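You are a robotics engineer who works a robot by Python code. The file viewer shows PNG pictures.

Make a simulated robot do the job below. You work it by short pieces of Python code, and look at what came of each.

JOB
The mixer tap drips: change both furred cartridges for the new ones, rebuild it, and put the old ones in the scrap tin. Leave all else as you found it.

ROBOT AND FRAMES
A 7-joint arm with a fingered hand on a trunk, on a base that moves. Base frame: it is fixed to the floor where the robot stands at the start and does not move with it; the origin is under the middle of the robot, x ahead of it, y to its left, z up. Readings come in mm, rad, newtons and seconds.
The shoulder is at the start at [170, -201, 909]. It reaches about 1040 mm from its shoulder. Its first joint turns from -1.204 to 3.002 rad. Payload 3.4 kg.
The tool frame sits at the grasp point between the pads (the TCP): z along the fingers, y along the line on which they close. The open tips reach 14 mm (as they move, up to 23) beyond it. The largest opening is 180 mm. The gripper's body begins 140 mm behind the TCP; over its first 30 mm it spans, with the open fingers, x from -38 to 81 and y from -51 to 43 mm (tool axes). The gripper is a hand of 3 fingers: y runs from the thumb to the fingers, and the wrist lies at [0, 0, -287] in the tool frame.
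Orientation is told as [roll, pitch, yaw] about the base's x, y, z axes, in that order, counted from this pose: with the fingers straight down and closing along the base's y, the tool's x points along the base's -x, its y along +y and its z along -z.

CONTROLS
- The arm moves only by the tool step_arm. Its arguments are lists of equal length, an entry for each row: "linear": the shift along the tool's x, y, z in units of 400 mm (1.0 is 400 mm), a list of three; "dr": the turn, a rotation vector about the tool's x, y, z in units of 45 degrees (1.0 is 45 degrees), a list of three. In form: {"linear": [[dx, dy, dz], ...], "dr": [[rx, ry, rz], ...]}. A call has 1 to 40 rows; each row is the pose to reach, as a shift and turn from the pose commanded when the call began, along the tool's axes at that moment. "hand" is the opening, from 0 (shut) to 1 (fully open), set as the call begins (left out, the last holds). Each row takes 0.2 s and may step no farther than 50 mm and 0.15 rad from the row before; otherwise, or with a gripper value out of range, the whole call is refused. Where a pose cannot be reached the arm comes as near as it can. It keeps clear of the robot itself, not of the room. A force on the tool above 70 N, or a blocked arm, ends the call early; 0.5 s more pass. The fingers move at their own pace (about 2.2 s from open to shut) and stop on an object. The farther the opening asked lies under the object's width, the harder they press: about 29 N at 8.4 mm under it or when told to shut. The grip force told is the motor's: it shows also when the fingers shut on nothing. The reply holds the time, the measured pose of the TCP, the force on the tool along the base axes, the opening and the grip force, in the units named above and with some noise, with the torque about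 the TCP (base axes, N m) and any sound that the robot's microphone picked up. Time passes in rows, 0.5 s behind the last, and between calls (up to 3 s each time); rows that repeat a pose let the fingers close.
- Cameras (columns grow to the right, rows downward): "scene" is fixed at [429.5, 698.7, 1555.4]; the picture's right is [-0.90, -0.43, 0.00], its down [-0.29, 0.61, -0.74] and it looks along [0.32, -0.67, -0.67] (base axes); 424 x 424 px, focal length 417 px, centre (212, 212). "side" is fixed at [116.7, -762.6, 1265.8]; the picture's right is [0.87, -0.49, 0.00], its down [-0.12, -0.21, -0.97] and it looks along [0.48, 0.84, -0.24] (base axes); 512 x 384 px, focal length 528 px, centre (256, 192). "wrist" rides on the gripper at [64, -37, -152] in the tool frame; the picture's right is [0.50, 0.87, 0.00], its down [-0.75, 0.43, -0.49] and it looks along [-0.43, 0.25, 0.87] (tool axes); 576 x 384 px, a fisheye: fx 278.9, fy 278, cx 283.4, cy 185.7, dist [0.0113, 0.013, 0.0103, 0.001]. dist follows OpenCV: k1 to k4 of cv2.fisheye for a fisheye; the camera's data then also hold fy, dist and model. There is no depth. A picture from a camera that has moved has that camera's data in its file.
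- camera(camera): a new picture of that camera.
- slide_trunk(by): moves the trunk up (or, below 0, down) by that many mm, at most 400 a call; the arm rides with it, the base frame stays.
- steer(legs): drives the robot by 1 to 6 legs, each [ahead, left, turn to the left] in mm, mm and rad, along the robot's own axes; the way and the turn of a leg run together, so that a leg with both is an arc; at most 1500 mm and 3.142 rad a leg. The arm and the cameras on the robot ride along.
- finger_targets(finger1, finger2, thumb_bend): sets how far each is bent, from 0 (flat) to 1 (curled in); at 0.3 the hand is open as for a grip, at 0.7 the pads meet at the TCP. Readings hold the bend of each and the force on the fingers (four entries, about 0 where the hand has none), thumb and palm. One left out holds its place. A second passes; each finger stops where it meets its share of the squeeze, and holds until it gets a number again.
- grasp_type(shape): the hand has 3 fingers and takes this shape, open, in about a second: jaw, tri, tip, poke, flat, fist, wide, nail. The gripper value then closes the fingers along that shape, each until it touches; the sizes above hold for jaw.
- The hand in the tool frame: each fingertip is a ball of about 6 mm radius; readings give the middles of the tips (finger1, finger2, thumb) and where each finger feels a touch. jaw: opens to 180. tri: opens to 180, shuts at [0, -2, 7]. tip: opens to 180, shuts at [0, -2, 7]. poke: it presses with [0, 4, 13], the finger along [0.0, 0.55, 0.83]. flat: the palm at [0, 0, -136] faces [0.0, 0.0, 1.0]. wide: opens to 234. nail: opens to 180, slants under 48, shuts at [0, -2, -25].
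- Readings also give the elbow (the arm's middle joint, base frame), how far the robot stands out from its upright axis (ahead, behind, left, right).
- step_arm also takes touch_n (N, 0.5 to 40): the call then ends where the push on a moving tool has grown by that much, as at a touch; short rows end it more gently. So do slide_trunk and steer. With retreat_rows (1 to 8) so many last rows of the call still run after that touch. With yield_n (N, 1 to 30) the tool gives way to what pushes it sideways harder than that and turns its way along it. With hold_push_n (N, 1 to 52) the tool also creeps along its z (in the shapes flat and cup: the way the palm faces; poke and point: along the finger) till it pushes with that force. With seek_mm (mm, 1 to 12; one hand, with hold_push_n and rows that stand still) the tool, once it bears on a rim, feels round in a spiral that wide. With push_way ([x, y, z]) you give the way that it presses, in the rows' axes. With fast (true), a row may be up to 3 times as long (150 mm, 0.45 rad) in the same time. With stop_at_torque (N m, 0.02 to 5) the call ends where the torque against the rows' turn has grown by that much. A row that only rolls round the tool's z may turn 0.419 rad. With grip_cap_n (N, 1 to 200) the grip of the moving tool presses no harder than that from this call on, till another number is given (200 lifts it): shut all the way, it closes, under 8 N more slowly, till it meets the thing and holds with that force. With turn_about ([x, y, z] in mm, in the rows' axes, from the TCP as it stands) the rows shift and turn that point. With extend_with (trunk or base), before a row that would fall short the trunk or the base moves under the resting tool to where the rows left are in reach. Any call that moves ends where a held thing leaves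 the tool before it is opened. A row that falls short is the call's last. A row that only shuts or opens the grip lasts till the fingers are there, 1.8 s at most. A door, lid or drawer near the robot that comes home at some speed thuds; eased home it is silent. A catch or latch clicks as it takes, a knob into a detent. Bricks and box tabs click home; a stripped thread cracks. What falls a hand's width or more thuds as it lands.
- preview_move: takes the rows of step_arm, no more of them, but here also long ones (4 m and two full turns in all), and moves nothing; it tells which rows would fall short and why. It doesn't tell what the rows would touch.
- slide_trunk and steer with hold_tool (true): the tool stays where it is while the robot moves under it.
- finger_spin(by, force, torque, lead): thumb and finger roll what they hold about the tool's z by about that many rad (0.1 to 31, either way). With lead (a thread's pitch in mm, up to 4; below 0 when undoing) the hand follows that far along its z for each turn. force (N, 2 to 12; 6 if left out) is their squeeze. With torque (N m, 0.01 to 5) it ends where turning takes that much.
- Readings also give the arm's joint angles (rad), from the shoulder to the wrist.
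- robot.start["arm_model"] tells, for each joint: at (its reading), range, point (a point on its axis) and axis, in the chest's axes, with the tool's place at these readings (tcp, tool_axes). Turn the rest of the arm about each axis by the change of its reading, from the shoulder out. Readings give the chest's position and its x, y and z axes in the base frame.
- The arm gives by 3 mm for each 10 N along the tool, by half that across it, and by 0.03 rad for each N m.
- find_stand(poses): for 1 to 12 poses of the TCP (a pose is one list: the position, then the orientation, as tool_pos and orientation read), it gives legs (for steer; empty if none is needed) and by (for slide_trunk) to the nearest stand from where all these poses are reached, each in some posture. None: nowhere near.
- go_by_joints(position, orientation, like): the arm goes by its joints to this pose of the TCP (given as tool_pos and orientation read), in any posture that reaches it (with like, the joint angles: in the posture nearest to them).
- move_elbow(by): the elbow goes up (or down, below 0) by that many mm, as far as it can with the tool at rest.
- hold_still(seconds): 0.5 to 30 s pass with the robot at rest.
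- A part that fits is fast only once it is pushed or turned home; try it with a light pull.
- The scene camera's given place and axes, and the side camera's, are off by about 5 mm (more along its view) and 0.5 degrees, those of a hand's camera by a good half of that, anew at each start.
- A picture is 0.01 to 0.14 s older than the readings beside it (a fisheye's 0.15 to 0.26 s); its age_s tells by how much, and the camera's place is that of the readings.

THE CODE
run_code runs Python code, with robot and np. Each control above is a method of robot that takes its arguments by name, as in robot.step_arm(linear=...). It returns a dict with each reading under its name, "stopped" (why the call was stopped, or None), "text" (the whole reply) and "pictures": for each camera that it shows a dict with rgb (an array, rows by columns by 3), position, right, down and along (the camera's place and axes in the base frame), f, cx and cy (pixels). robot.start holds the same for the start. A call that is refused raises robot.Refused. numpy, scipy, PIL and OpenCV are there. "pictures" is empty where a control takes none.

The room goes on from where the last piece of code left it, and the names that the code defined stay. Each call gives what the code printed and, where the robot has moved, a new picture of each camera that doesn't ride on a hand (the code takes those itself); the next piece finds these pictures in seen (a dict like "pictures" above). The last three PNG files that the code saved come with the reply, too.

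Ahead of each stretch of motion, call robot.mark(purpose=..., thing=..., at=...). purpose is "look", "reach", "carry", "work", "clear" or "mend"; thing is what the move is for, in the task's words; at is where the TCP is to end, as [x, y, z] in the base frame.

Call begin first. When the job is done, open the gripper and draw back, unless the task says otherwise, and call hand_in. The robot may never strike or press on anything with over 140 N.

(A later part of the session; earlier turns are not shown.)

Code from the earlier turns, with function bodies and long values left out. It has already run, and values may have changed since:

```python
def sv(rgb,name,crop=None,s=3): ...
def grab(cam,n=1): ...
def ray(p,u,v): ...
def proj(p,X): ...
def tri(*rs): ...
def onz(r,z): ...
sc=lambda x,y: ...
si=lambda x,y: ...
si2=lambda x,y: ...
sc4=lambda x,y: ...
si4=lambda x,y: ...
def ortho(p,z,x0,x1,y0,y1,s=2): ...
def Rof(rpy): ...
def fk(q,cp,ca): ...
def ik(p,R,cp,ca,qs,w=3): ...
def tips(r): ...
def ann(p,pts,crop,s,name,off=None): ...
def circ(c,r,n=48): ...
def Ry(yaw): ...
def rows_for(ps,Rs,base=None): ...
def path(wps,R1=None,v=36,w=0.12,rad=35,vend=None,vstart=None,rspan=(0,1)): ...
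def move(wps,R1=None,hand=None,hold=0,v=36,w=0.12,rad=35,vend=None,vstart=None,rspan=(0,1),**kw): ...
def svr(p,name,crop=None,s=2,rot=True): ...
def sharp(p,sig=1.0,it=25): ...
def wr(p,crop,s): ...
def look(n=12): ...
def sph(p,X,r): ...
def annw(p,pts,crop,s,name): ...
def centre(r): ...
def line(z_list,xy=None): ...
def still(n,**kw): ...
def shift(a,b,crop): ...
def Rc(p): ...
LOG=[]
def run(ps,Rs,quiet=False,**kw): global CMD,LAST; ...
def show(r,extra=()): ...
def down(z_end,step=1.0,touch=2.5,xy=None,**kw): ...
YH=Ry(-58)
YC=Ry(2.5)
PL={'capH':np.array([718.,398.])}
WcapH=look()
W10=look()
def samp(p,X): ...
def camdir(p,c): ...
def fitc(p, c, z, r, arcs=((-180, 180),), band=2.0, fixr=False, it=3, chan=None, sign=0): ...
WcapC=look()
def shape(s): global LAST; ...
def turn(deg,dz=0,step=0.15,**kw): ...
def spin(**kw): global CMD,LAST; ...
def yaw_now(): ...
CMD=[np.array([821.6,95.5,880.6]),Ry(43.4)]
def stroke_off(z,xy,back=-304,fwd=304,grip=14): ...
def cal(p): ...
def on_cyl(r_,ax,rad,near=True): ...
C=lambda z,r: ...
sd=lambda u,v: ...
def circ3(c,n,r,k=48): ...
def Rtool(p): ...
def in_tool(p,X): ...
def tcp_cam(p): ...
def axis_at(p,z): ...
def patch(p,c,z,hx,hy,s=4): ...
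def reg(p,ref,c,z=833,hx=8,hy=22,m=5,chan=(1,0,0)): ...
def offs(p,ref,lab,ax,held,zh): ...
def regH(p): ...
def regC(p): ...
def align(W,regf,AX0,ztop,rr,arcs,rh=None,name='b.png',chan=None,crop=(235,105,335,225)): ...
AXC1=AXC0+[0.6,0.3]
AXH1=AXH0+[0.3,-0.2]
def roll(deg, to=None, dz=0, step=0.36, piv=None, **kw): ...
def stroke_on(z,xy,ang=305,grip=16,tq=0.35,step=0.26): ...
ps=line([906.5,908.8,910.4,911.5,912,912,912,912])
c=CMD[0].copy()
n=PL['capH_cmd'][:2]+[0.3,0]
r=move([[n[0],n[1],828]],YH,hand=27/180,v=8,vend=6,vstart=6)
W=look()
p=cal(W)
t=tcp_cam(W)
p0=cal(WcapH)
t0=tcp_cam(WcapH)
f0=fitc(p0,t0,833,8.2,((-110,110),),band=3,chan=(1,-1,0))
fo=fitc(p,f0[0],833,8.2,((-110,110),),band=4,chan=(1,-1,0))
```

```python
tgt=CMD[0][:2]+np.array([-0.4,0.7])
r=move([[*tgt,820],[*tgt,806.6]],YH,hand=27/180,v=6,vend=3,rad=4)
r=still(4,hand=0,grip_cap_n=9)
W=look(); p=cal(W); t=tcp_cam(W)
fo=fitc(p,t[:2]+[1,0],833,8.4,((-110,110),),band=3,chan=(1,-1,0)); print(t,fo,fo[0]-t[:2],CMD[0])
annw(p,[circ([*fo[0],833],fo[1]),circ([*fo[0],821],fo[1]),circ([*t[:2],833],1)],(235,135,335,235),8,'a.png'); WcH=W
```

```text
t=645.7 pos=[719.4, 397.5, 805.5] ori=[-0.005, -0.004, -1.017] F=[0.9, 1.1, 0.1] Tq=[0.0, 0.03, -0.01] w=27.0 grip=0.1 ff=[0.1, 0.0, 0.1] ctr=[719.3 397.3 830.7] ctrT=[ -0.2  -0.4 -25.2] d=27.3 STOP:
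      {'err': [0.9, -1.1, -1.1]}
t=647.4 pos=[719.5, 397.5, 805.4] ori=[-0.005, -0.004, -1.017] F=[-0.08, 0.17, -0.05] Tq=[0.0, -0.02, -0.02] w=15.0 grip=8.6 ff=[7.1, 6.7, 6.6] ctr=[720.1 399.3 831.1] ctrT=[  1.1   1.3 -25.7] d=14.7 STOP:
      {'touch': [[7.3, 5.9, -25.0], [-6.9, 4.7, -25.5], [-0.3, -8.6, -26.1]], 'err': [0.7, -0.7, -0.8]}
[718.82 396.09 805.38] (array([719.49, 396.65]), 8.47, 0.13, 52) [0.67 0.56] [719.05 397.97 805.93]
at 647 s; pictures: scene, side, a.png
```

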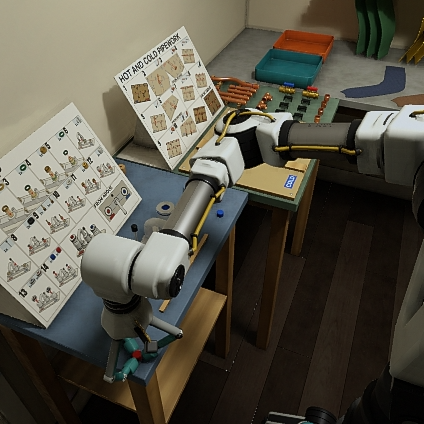

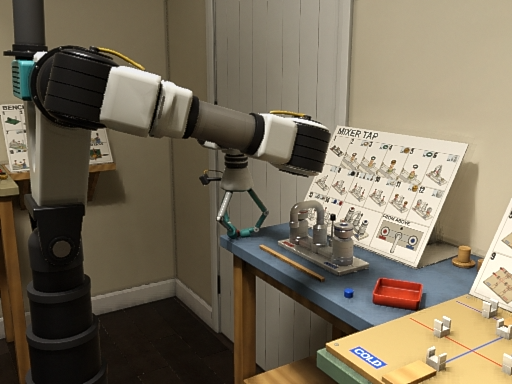

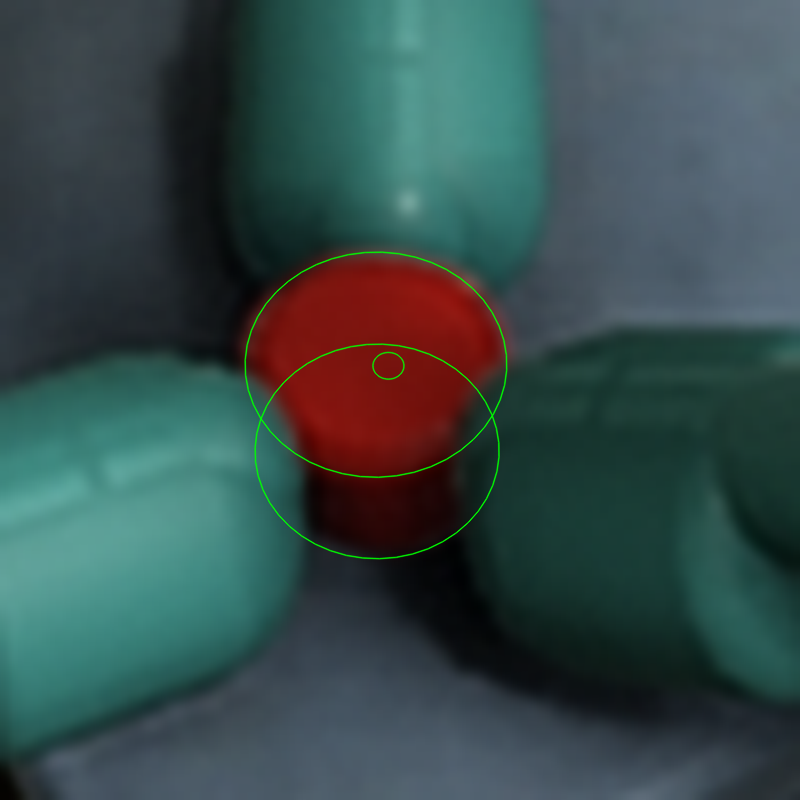

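```python
off=fo[0]-t[:2]; zt=27.4
ax=np.array([817.9,254.3])-off
robot.mark(purpose="carry",thing="red cap",at=[float(ax[0]),float(ax[1]),902])
c=CMD[0]
r=move([[c[0],c[1],938],[*ax,938],[*ax,911]],YH,hand=0,vstart=7,vend=5,rad=22)
def capalign(regf,AX,chan):
    W=look(); p=cal(W); t=tcp_cam(W); z=t[2]+zt
    fo=fitc(p,t[:2]+off,z,8.4,((-100,100),),band=2,chan=chan); d,q=regf(W); ax=AX+d
    fh=fitc(p,ax,919.8,20.4,((-180,-150),(150,180),(-75,-45),(45,75)),band=2,fixr=True)
    print('tcp',t,'cap',fo,'off',fo[0]-t[:2],'axis',ax,q,'handle',fh,'MOVE',ax-fo[0],fh[0]-fo[0],'CMD',CMD[0])
    annw(p,[circ([*fo[0],z],8.4),circ([*fo[0],z-12],8.4),circ([*ax,919.8],20.4),circ([*ax,919.8],8.9)],(225,115,345,235),8,'b.png'); return W
W=capalign(regH,AXH1,(1,-1,0))
```

```text
t=650.5 pos=[815.7, 256.0, 913.6] ori=[-0.005, -0.004, -1.017] F=[-0.7, -0.5, -0.9] Tq=[-0.01, 0.0, 0.0] w=15.0 grip=9.4 ff=[7.1, 6.8, 6.5] ctr=[816.3 257.8 939.3] ctrT=[  1.1   1.3 -25.7] d=14.7 STOP:
      {'touch': [[8.3, 5.1, -24.6], [-6.3, 4.7, -25.1], [-0.6, -7.8, -25.8]], 'err': [-1.5, 2.3, 2.6]}
tcp [814.21 253.99 912.39] cap (array([815.15, 254.35]), 8.3, 0.09, 48) off [0.94 0.35] axis [816.15 254.15] 0.96 handle (array([814.87, 254.82]), 20.4, 0.09, 25) MOVE [ 1.  -0.2] [-0.28  0.47] CMD [816.69 254.53 911.91]
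at 651 s; pictures: scene, side, b.png
```

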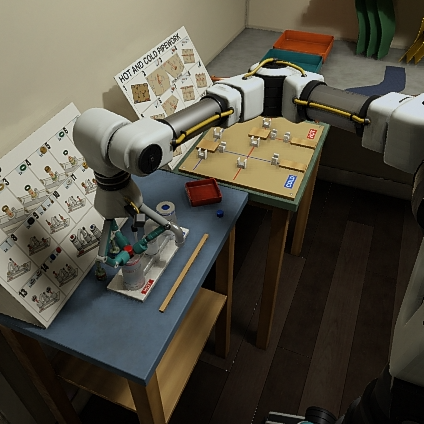

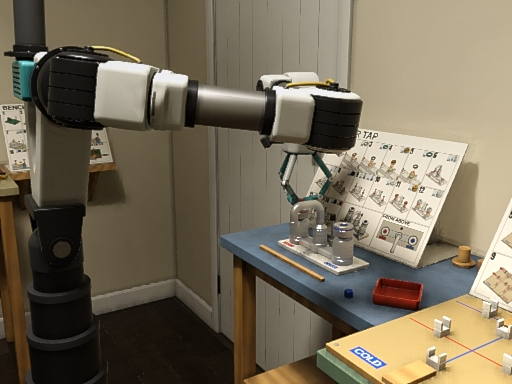

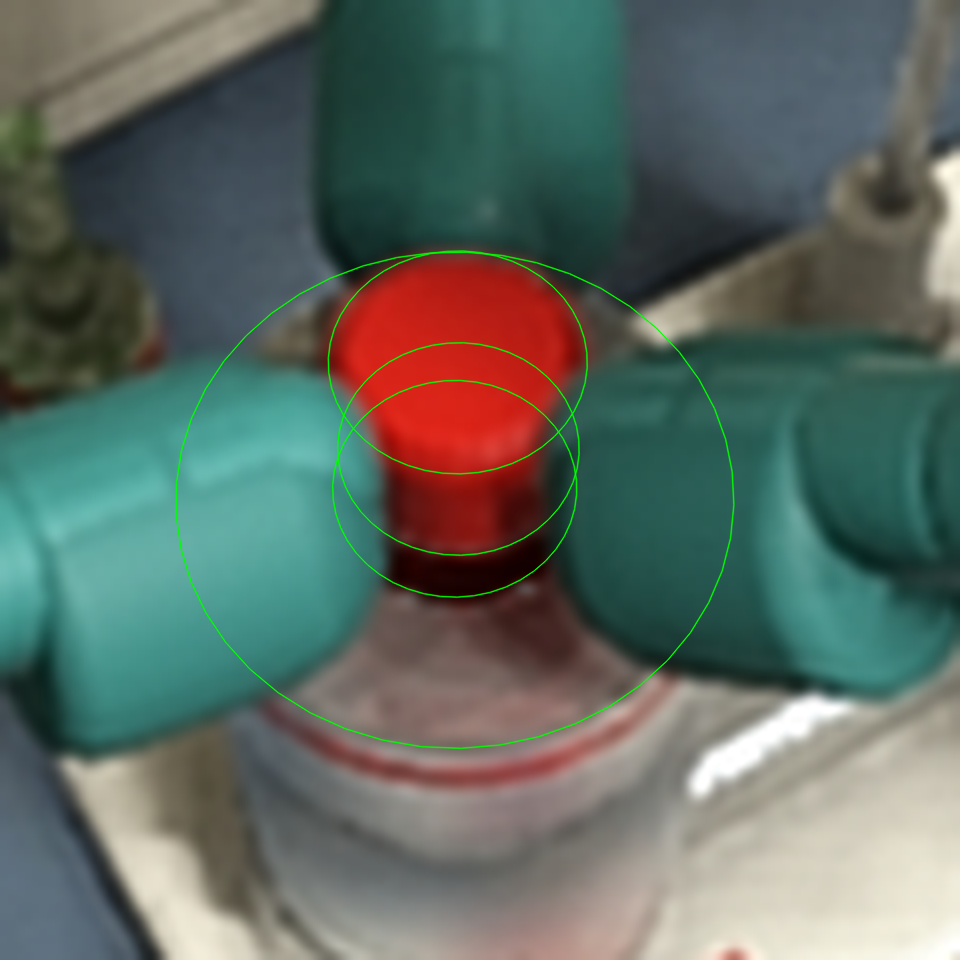

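```python
xy=CMD[0][:2]+np.array([0.9,-0.2])
ps=line(list(np.arange(911,899.9,-0.8)),xy)
r=run(ps,[YH]*len(ps),hand=0,touch_n=3); print(r.get('heard'))
W=capalign(regH,AXH1,(1,-1,0))
```

```text
t=653.7 pos=[816.8, 253.1, 901.7] ori=[-0.005, -0.004, -1.017] F=[0.6, 1.0, -0.7] Tq=[0.03, -0.02, -0.02] w=15.1 grip=8.9 ff=[7.2, 7.7, 5.9] ctr=[817.2 255.  927.9] ctrT=[  1.3   1.2 -26.2] d=14.5 STOP:
      {'touch': [[7.2, 4.8, -24.9], [-7.0, 5.1, -25.0], [0.5, -7.3, -26.3]], 'err': [-0.8, -1.2, 1.1]}
None
tcp [815.19 254.48 899.73] cap (array([816.16, 254.82]), 8.35, 0.08, 49) off [0.98 0.35] axis [815.4  255.15] 0.96 handle (array([814.32, 255.92]), 20.4, 0.04, 26) MOVE [-0.76  0.33] [-1.84  1.09] CMD [817.31 253.9  900.99]
at 654 s; pictures: scene, side, b.png
```

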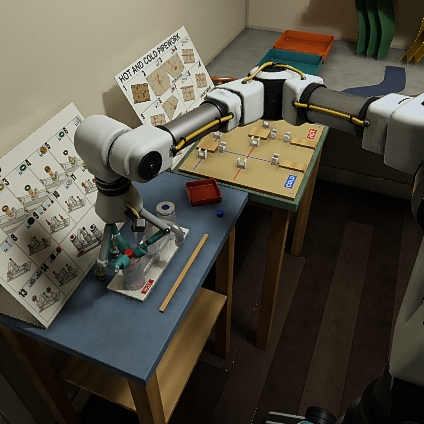

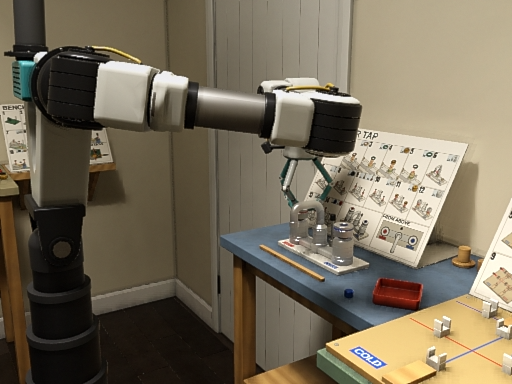

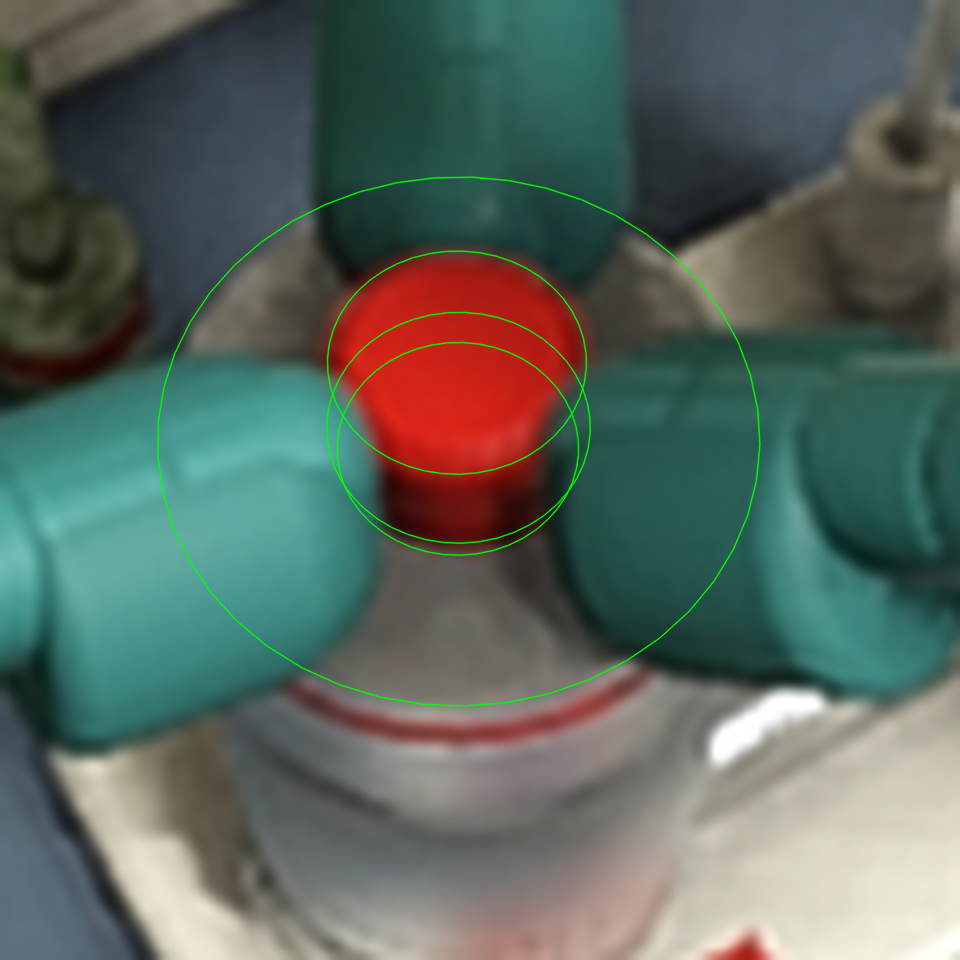

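```python
robot.mark(purpose="work",thing="red cap",at=[817.3,253.9,900])
r=down(894.5,step=0.7,touch=10,hand=0); print(r.get('heard'))
W=capalign(regH,AXH1,(1,-1,0))
```

```text
t=655.9 pos=[816.4, 255.0, 900.0] ori=[-0.003, -0.004, -1.017] F=[0.3, 0.7, 9.5] Tq=[-0.04, 0.08, 0.02] w=15.9 grip=8.7 ff=[8.8, 8.6, 12.5] ctr=[817.1 256.8 926.2] ctrT=[  1.    1.4 -26.2] d=14.7 STOP:
      {'touch': [[8.5, 5.5, -24.2], [-6.9, 5.1, -24.0], [0.6, -10.4, -22.9]], 'err': [-0.9, 1.1, 5.5]}
None
tcp [815.82 252.9  899.87] cap (array([817.39, 253.09]), 8.33, 0.09, 50) off [1.57 0.19] axis [816.9  253.65] 0.96 handle (array([815.94, 254.38]), 20.4, 0.11, 32) MOVE [-0.49  0.56] [-1.45  1.29] CMD [817.31 253.9  894.5 ]
at 656 s; pictures: scene, side, b.png
```

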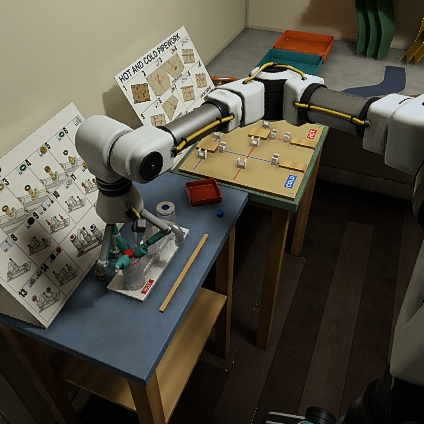

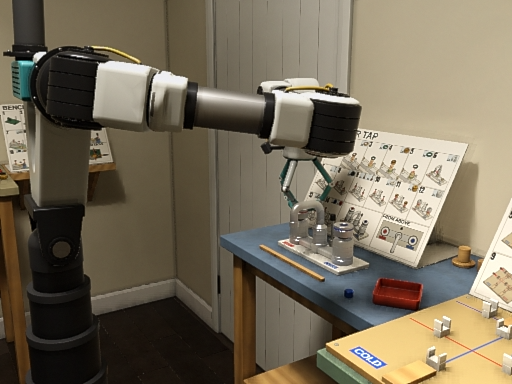

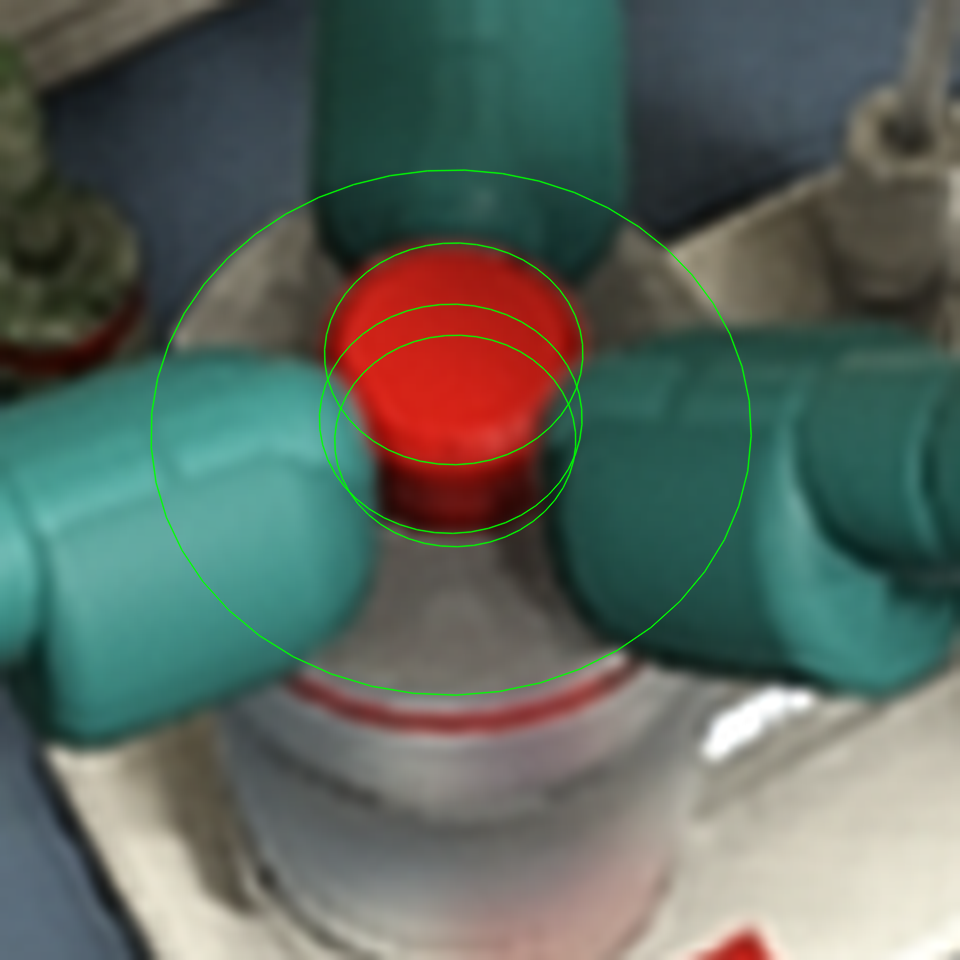

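```python
ps=line([896.5,898.5,900,903,908,913,916])
r=run(ps,[YH]*len(ps),hand=23/180); print(r.get('heard'))
Wa=look()
r=still(2,hand=0,grip_cap_n=15)
W=look(); p=cal(W); t=tcp_cam(W); d,q=regH(W); ax=AXH1+d; print(t,ax,q,r['fingertips'],CMD[0])
svr(Wa,'a.png',(225,115,345,235),7)
annw(p,[circ([*ax,928.5],8.4),circ([*ax,919.8],20.4),circ([*t[:2],t[2]+25],1)],(225,115,345,235),7,'b.png')
```

```text
t=657.7 pos=[817.1, 252.8, 914.9] ori=[-0.005, -0.004, -1.017] F=[0.5, -0.8, 0.0] Tq=[0.0, -0.07, -0.02] w=22.7 grip=0.1 ff=[0.0, 0.0, 0.0] ctr=[817.5 253.1 939.6] ctrT=[ -0.1   0.4 -24.7] d=22.5 STOP:
      {'err': [-0.2, -1.1, -1.1]}
None
t=659.2 pos=[817.0, 252.9, 914.8] ori=[-0.005, -0.004, -1.017] F=[0.33, 0.24, 0.18] Tq=[-0.05, 0.0, -0.03] w=0.0 grip=15.5 ff=[0.0, 0.1, 0.0] ctr=[819.  253.5 940. ] ctrT=[ -0.6   1.9 -25.2] d=-2.0 STOP:
      {'err': [-0.2, -0.6, -0.8]}
[814.74 251.86 915.55] [816.15 252.9 ] 0.96 [[4.3, 2.8, -25.2], [-5.5, 3.0, -25.1], [0.5, -3.0, -25.2]] [817.16 253.3  915.33]
at 659 s; pictures: scene, side, a.png, b.png
```

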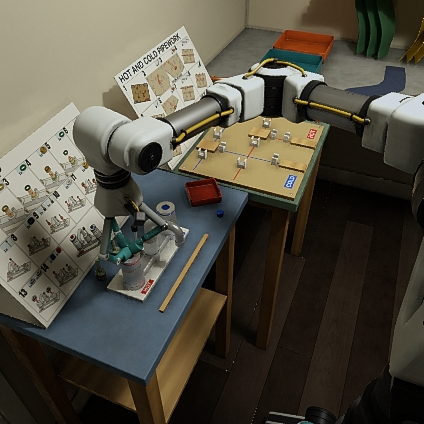

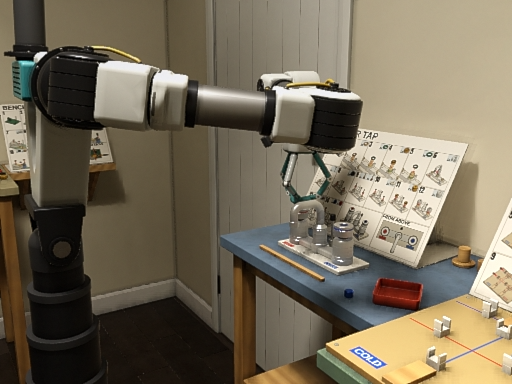

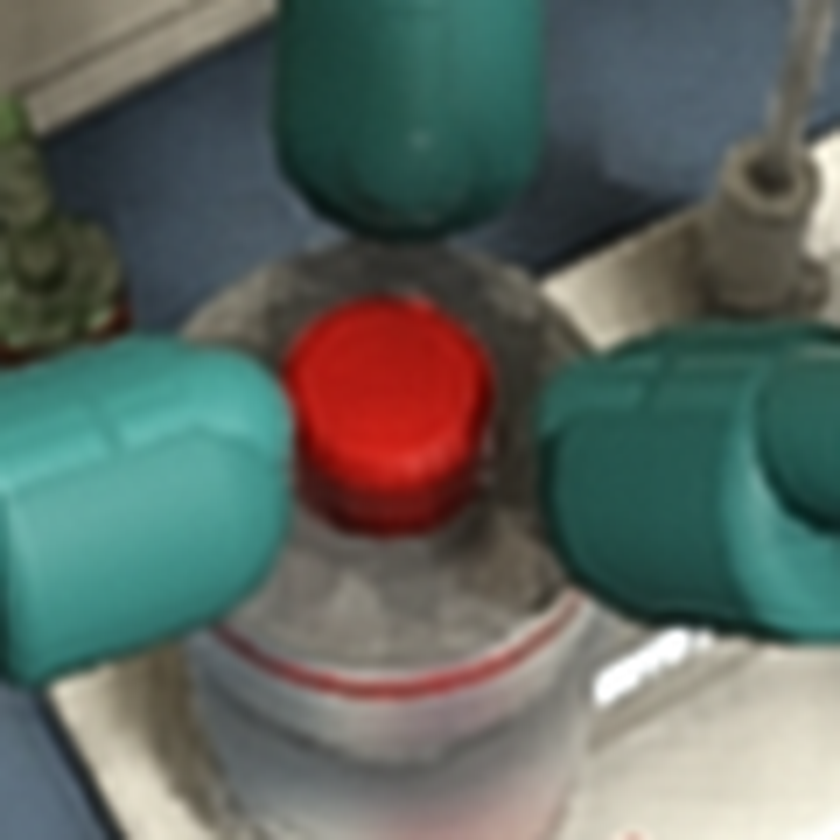

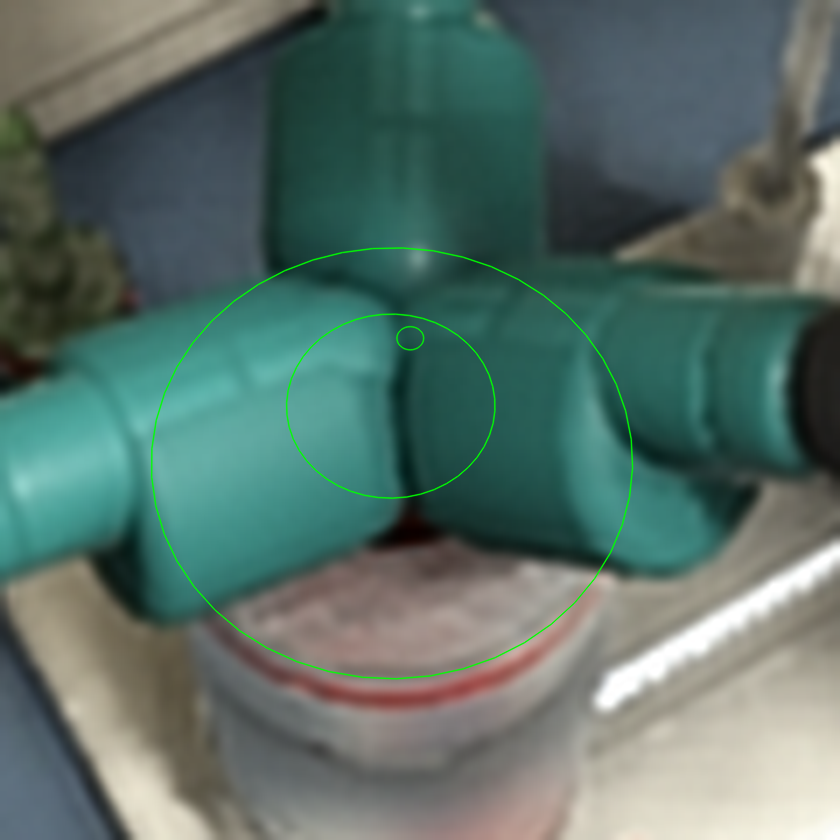

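```python
xy=CMD[0][:2]+[0.4,0.4]
ps=line([913.5,912]+list(np.arange(911,901.9,-0.8)),xy)
r=run(ps,[YH]*len(ps),hand=0,touch_n=12); print(r.get('heard'),CMD[0],r['fingertips'])
```

```text
t=662.2 pos=[817.4, 255.0, 908.9] ori=[0.0, -0.005, -1.019] F=[-1.8, -1.0, 10.3] Tq=[-0.01, 0.0, -0.02] w=0.0 grip=15.2 ff=[0.0, 0.0, 0.0] ctr=[818.5 255.9 934.6] ctrT=[  0.1   1.4 -25.7] d=-3.7 STOP:
      {'heard': 'snap', 'err': [-0.2, 1.3, 6.7]}
snap [817.56 253.7  902.2 ] [[4.1, 2.4, -25.6], [-4.0, 2.2, -25.6], [-0.9, -2.6, -25.8]]
at 662 s; pictures: scene, side
```

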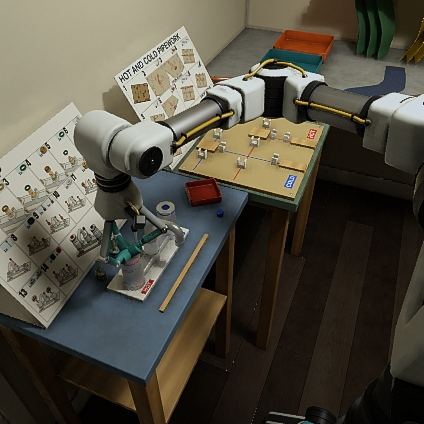

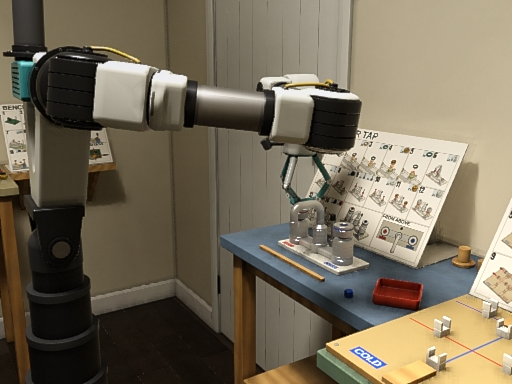

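```python
robot.mark(purpose="clear",thing="red cap",at=[817.5,254,930])
r=move([[817.5,253.7,930]],YH,hand=0,vstart=8,v=14,quiet=True)
n=np.array([737.5,-31.0])
robot.mark(purpose="reach",thing="blue cap",at=[float(n[0]),float(n[1]),806])
r=move([[817.5,253.7,985],[790,120,985],[n[0]+3,n[1]+10,940],[n[0],n[1],880],[n[0],n[1],828]],YC,hand=27/180,rspan=(0.15,0.65),vend=8,rad=35)
W=look(); p=cal(W); t=tcp_cam(W)
fo=fitc(p,t[:2]+[1,1],833,8.3,((-110,110),),band=4,chan=(-1,0,1)); print(t,fo,fo[0]-t[:2],CMD[0],r['elbow'])
annw(p,[circ([*fo[0],833],fo[1]),circ([*fo[0],821],fo[1]),circ([*t[:2],833],1)],(200,70,380,240),5,'a.png')
```

```text
t=667.6 pos=[733.4, -29.7, 830.3] ori=[-0.003, 0.001, 0.032] F=[0.0, -0.1, 0.5] Tq=[-0.02, 0.03, 0.02] w=27.4 grip=0.2 ff=[0.0, 0.1, 0.0] ctr=[733.3 -29.6 855.6] ctrT=[  0.1   0.  -25.3] d=27.5 STOP:
      {'err': [-4.1, 1.3, 2.3]}
[732.7  -29.22 830.22] (array([739.14, -28.82]), 8.13, 0.11, 55) [6.44 0.39] [736.06 -30.54 828.8 ] [449.2, -251.1, 1166.9]
at 668 s; pictures: scene, side, a.png
```

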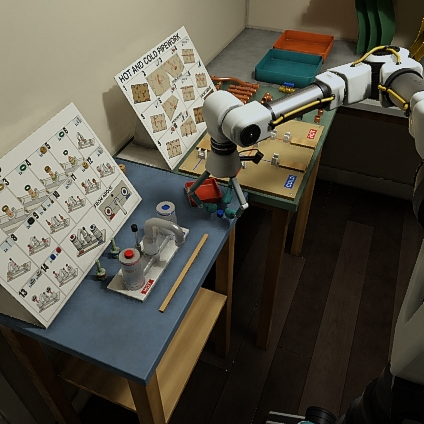

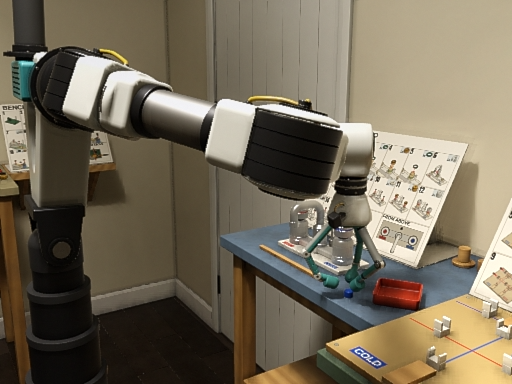

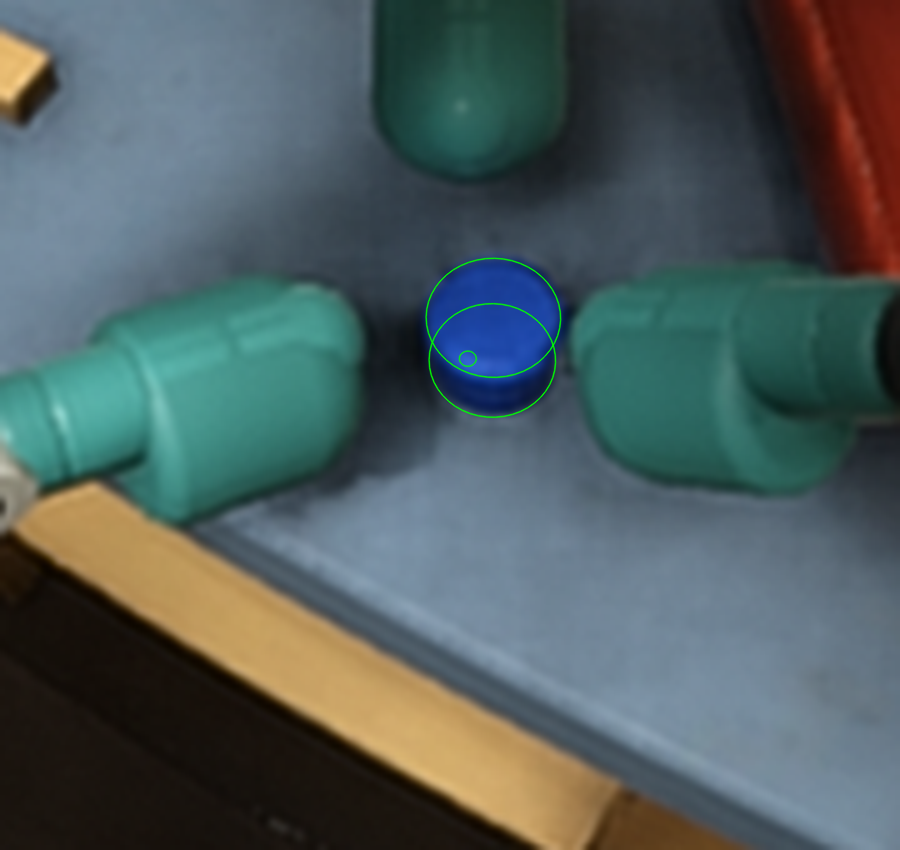

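```python
tin=np.array([[872,-90,841],[808,-140,841],[758,-75,841],[821,-25,841],[872,-90,841]],float)
tinl=np.concatenate([np.linspace(tin[i],tin[i+1],20) for i in range(4)])
annw(p,[tinl,np.linspace([752,-45,841],[752,-110,841],20)],(60,40,400,300),3,'a.png')
p1=cal(WcapC); annw(p1,[tinl,np.linspace([752,-45,841],[752,-110,841],20)],(60,40,400,300),3,'b.png')
```

```text
at 668 s; pictures: a.png, b.png
```

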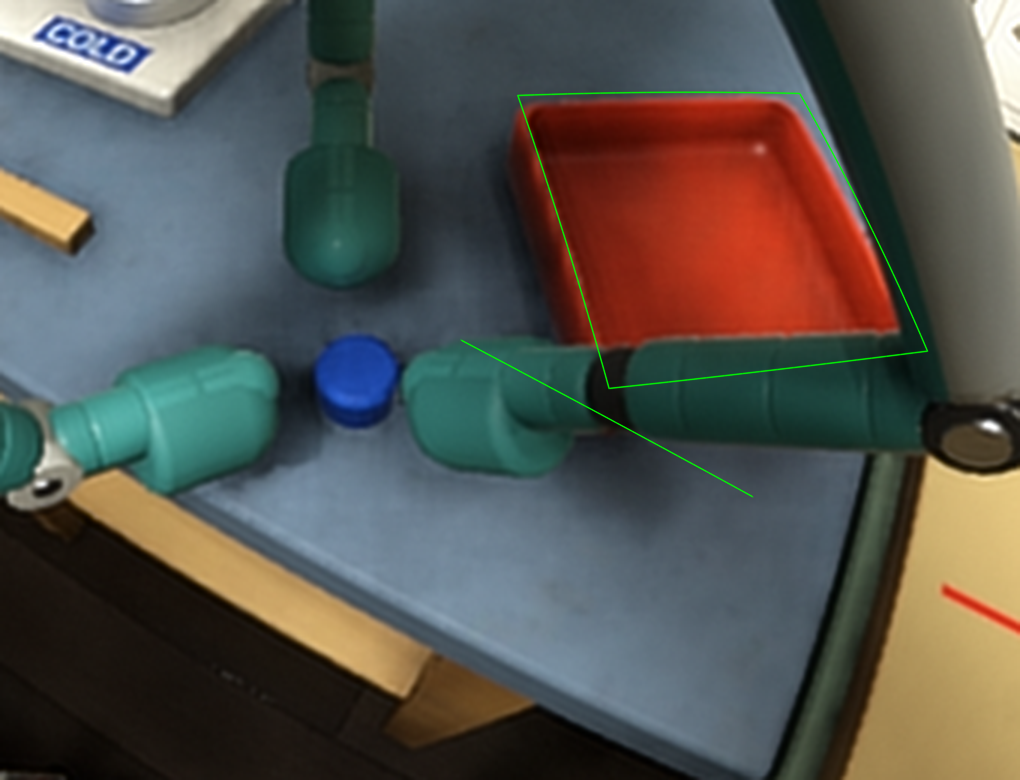

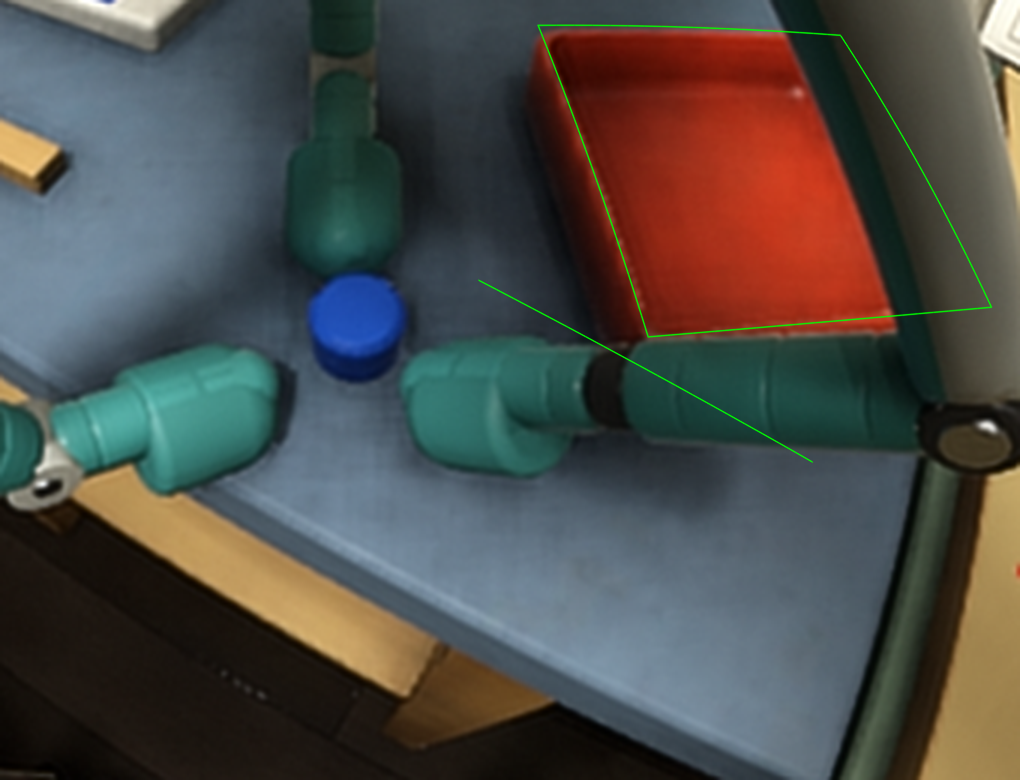

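```python
tgt=CMD[0][:2]+np.array([5.4,0.0])
r=move([[*tgt,823],[*tgt,805.6]],YC,hand=27/180,v=6,vend=3,rad=3)
r=still(4,hand=0,grip_cap_n=9)
W=look(); p=cal(W); t=tcp_cam(W)
fo=fitc(p,t[:2]+[1,0.5],833,8.3,((-110,110),),band=3,chan=(-1,0,1)); print(t,fo,fo[0]-t[:2],CMD[0])
annw(p,[circ([*fo[0],833],fo[1]),circ([*fo[0],821],fo[1]),circ([*t[:2],833],1)],(235,135,335,235),8,'a.png'); WcC=W
off=fo[0]-t[:2]; zt=833-0.5*(t[2]+r['tool_pos'][2]); print(off,zt)
if 12<r['width']<17.5 and np.linalg.norm(off)<3.5 and r['grip_force']>5:
    ax=np.array([823.6,95.0])-off
    robot.mark(purpose="carry",thing="blue cap",at=[float(ax[0]),float(ax[1]),902])
    c=CMD[0]
    r=move([[c[0],c[1],938],[*ax,938],[*ax,910.5]],YC,hand=0,vstart=7,vend=5,rad=22)
    W=capalign(regC,AXC1,(-1,0,1))
```

```text
t=669.0 pos=[738.9, -31.3, 807.5] ori=[-0.003, -0.001, 0.032] F=[0.5, 0.3, -0.8] Tq=[0.0, 0.03, 0.01] w=27.4 grip=0.2 ff=[0.0, 0.0, 0.0] ctr=[738.8 -31.2 832.8] ctrT=[  0.1   0.  -25.3] d=27.5 STOP:
      {'err': [-2.6, -0.8, 1.9]}
t=670.7 pos=[738.8, -31.4, 807.6] ori=[-0.003, -0.001, 0.032] F=[0.03, -0.32, -0.02] Tq=[-0.02, -0.02, -0.01] w=15.2 grip=8.8 ff=[6.8, 7.2, 7.1] ctr=[739.9 -30.  833. ] ctrT=[ -1.2   1.3 -25.4] d=13.2 STOP:
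      {'touch': [[6.8, 5.5, -25.1], [-8.0, 6.0, -25.5], [-0.3, -8.3, -26.3]], 'err': [-1.8, -0.6, 1.3]}
[738.18 -29.56 806.25] (array([738.96, -28.37]), 8.43, 0.06, 50) [0.78 1.2 ] [739.95 -31.02 806.73]
[0.78 1.2 ] 26.074275403748402
t=673.7 pos=[822.0, 93.5, 910.8] ori=[-0.002, 0.001, 0.034] F=[0.0, -0.6, 0.6] Tq=[0.03, 0.0, 0.02] w=15.3 grip=8.6 ff=[6.4, 7.0, 6.1] ctr=[823.1  94.9 936.2] ctrT=[ -1.2   1.3 -25.4] d=13.2 STOP:
      {'touch': [[6.9, 4.4, -25.0], [-8.2, 4.9, -25.2], [0.1, -8.0, -26.2]], 'err': [-0.8, -0.3, 0.3]}
tcp [822.17  94.37 909.53] cap (array([823.37,  95.57]), 8.62, 0.1, 47) off [1.2  1.19] axis [823.2  96.2] 0.98 handle (array([821.83,  94.89]), 20.4, 0.11, 26) MOVE [-0.17  0.63] [-1.54 -0.68] CMD [822.53  93.7  910.61]
at 674 s; pictures: scene, side, a.png, b.png
```

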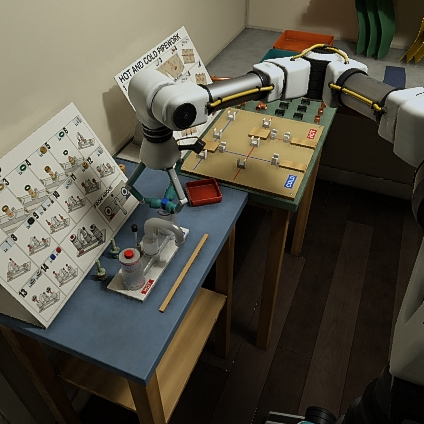

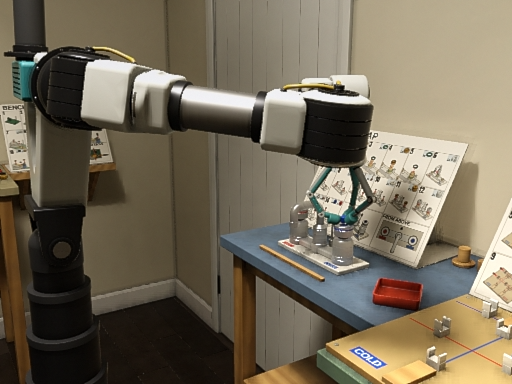

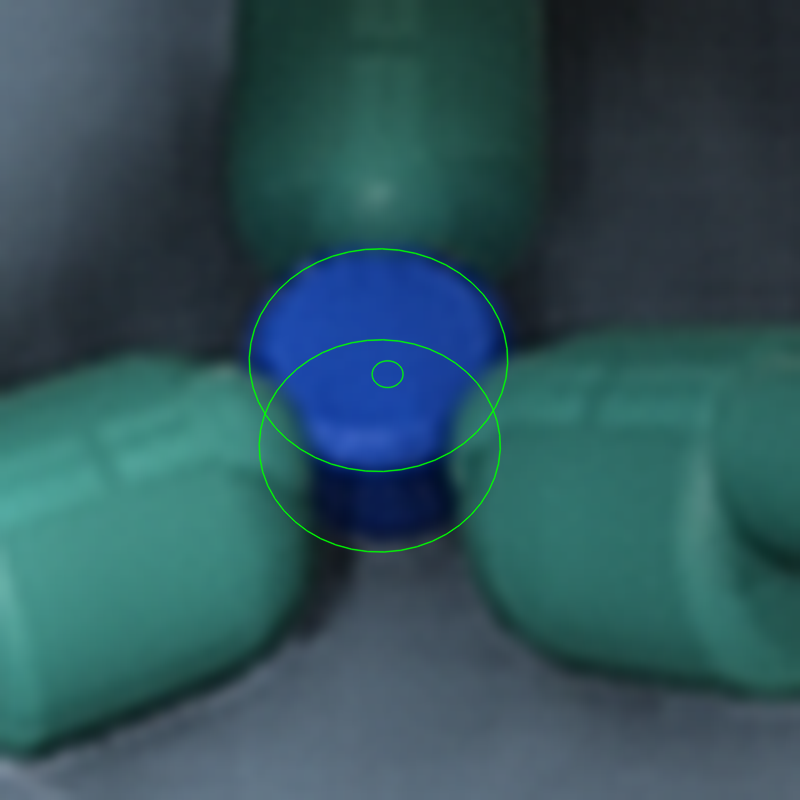

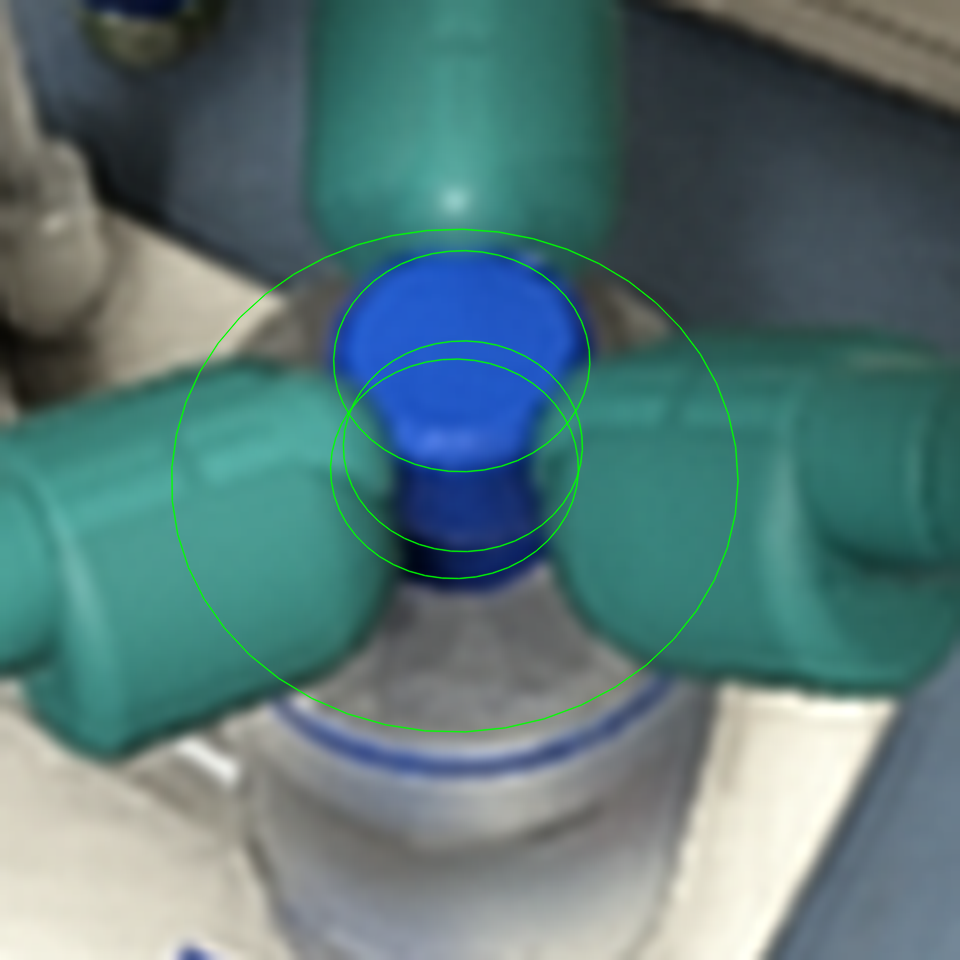

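```python
xy=CMD[0][:2]+np.array([-0.3,0.3])
ps=line(list(np.arange(909.8,899.9,-0.8)),xy)
r=run(ps,[YC]*len(ps),hand=0,touch_n=3); print(r.get('heard'))
W=capalign(regC,AXC1,(-1,0,1))
```

```text
t=676.9 pos=[824.3, 93.8, 901.4] ori=[-0.005, -0.001, 0.033] F=[-2.4, -0.3, 0.7] Tq=[0.01, -0.03, -0.03] w=14.6 grip=9.2 ff=[8.9, 7.5, 6.3] ctr=[825.5  94.1 926.7] ctrT=[ -1.2   0.1 -25.3] d=14.2 STOP:stopped in row 13: the force on the tool changed by as much as was asked; the commanded pose now lies on the r
      {'touch': [[7.6, 3.8, -24.8], [-8.5, 4.9, -24.0], [-0.3, -8.9, -25.5]], 'err': [2.1, -0.2, 1.2]}
None
tcp [822.51  94.38 900.28] cap (array([823.44,  95.34]), 8.61, 0.09, 48) off [0.92 0.96] axis [822.7   95.45] 0.99 handle (array([821.6 ,  93.95]), 20.4, 0.09, 30) MOVE [-0.74  0.11] [-1.83 -1.39] CMD [822.23  94.   901.19]
at 677 s; pictures: scene, side, b.png
```

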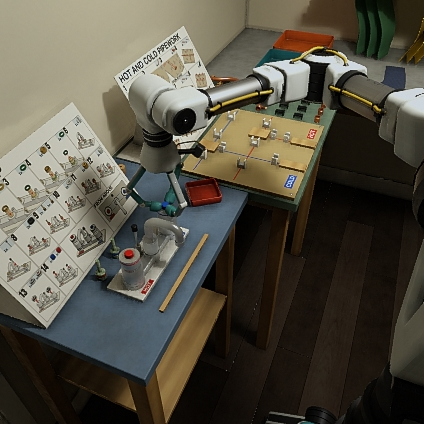

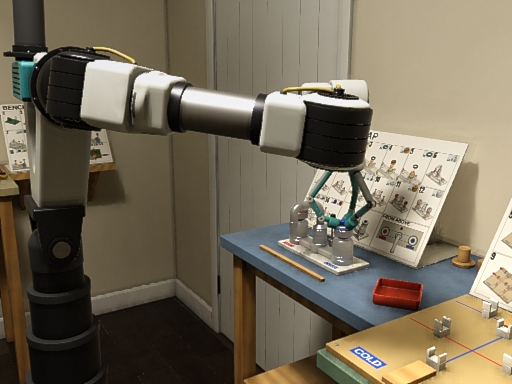

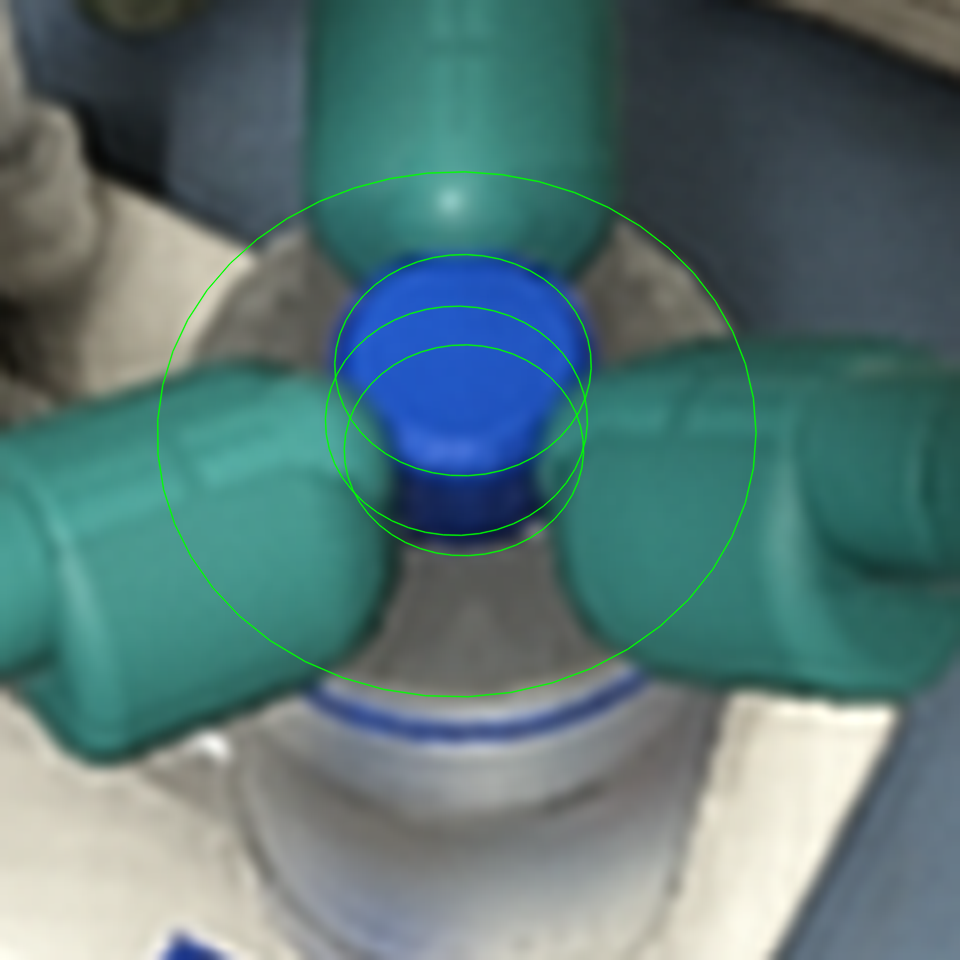

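```python
robot.mark(purpose="work",thing="blue cap",at=[822.5,94.5,908.5])
ps=line([901.4,903,908,913,915.5])
r=run(ps,[YC]*len(ps),hand=23/180,quiet=True); print(r.get('heard'))
Wa=look(); p=cal(Wa); t=tcp_cam(Wa); fo=fitc(p,[823,95.3],928.3,8.4,((-110,110),),band=2.5,chan=(-1,0,1)); print(t,fo,fo[0]-t[:2])
annw(p,[circ([*fo[0],928.3],8.4),circ([*fo[0],919.8],20.4)],(225,115,345,235),7,'a.png')
o=fo[0]-t[:2]
if np.linalg.norm(o)<3.5 and fo[2]<0.25:
    r=still(1,hand=0,grip_cap_n=15,quiet=True)
    xy=CMD[0][:2]+0.7*(o-[0.2,0.9])
    ps=line([913.5,912]+list(np.arange(911,901.5,-0.8)),xy)
    r=run(ps,[YC]*len(ps),hand=0,touch_n=12); print(r.get('heard'),CMD[0],r['fingertips'])
```

```text
snap
[822.53  94.58 914.09] (array([822.87,  95.45]), 8.39, 0.05, 52) [0.34 0.86]
t=683.6 pos=[824.9, 95.6, 909.8] ori=[-0.005, 0.001, 0.033] F=[-0.4, -0.9, 2.1] Tq=[0.01, -0.02, -0.01] w=0.1 grip=15.0 ff=[0.1, 0.0, 0.0] ctr=[824.6  97.5 935.8] ctrT=[  0.3   1.8 -26. ] d=-3.3 STOP:stopped in row 14: the force on the tool changed by as much as was asked; the commanded pose now lies on the r
      {'err': [1.1, 1.7, 7.6]}
None [823.83  93.92 909.17] [[4.5, 2.8, -26.1], [-4.1, 2.1, -25.6], [0.0, -2.6, -26.4]]
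at 684 s; pictures: scene, side, a.png
```

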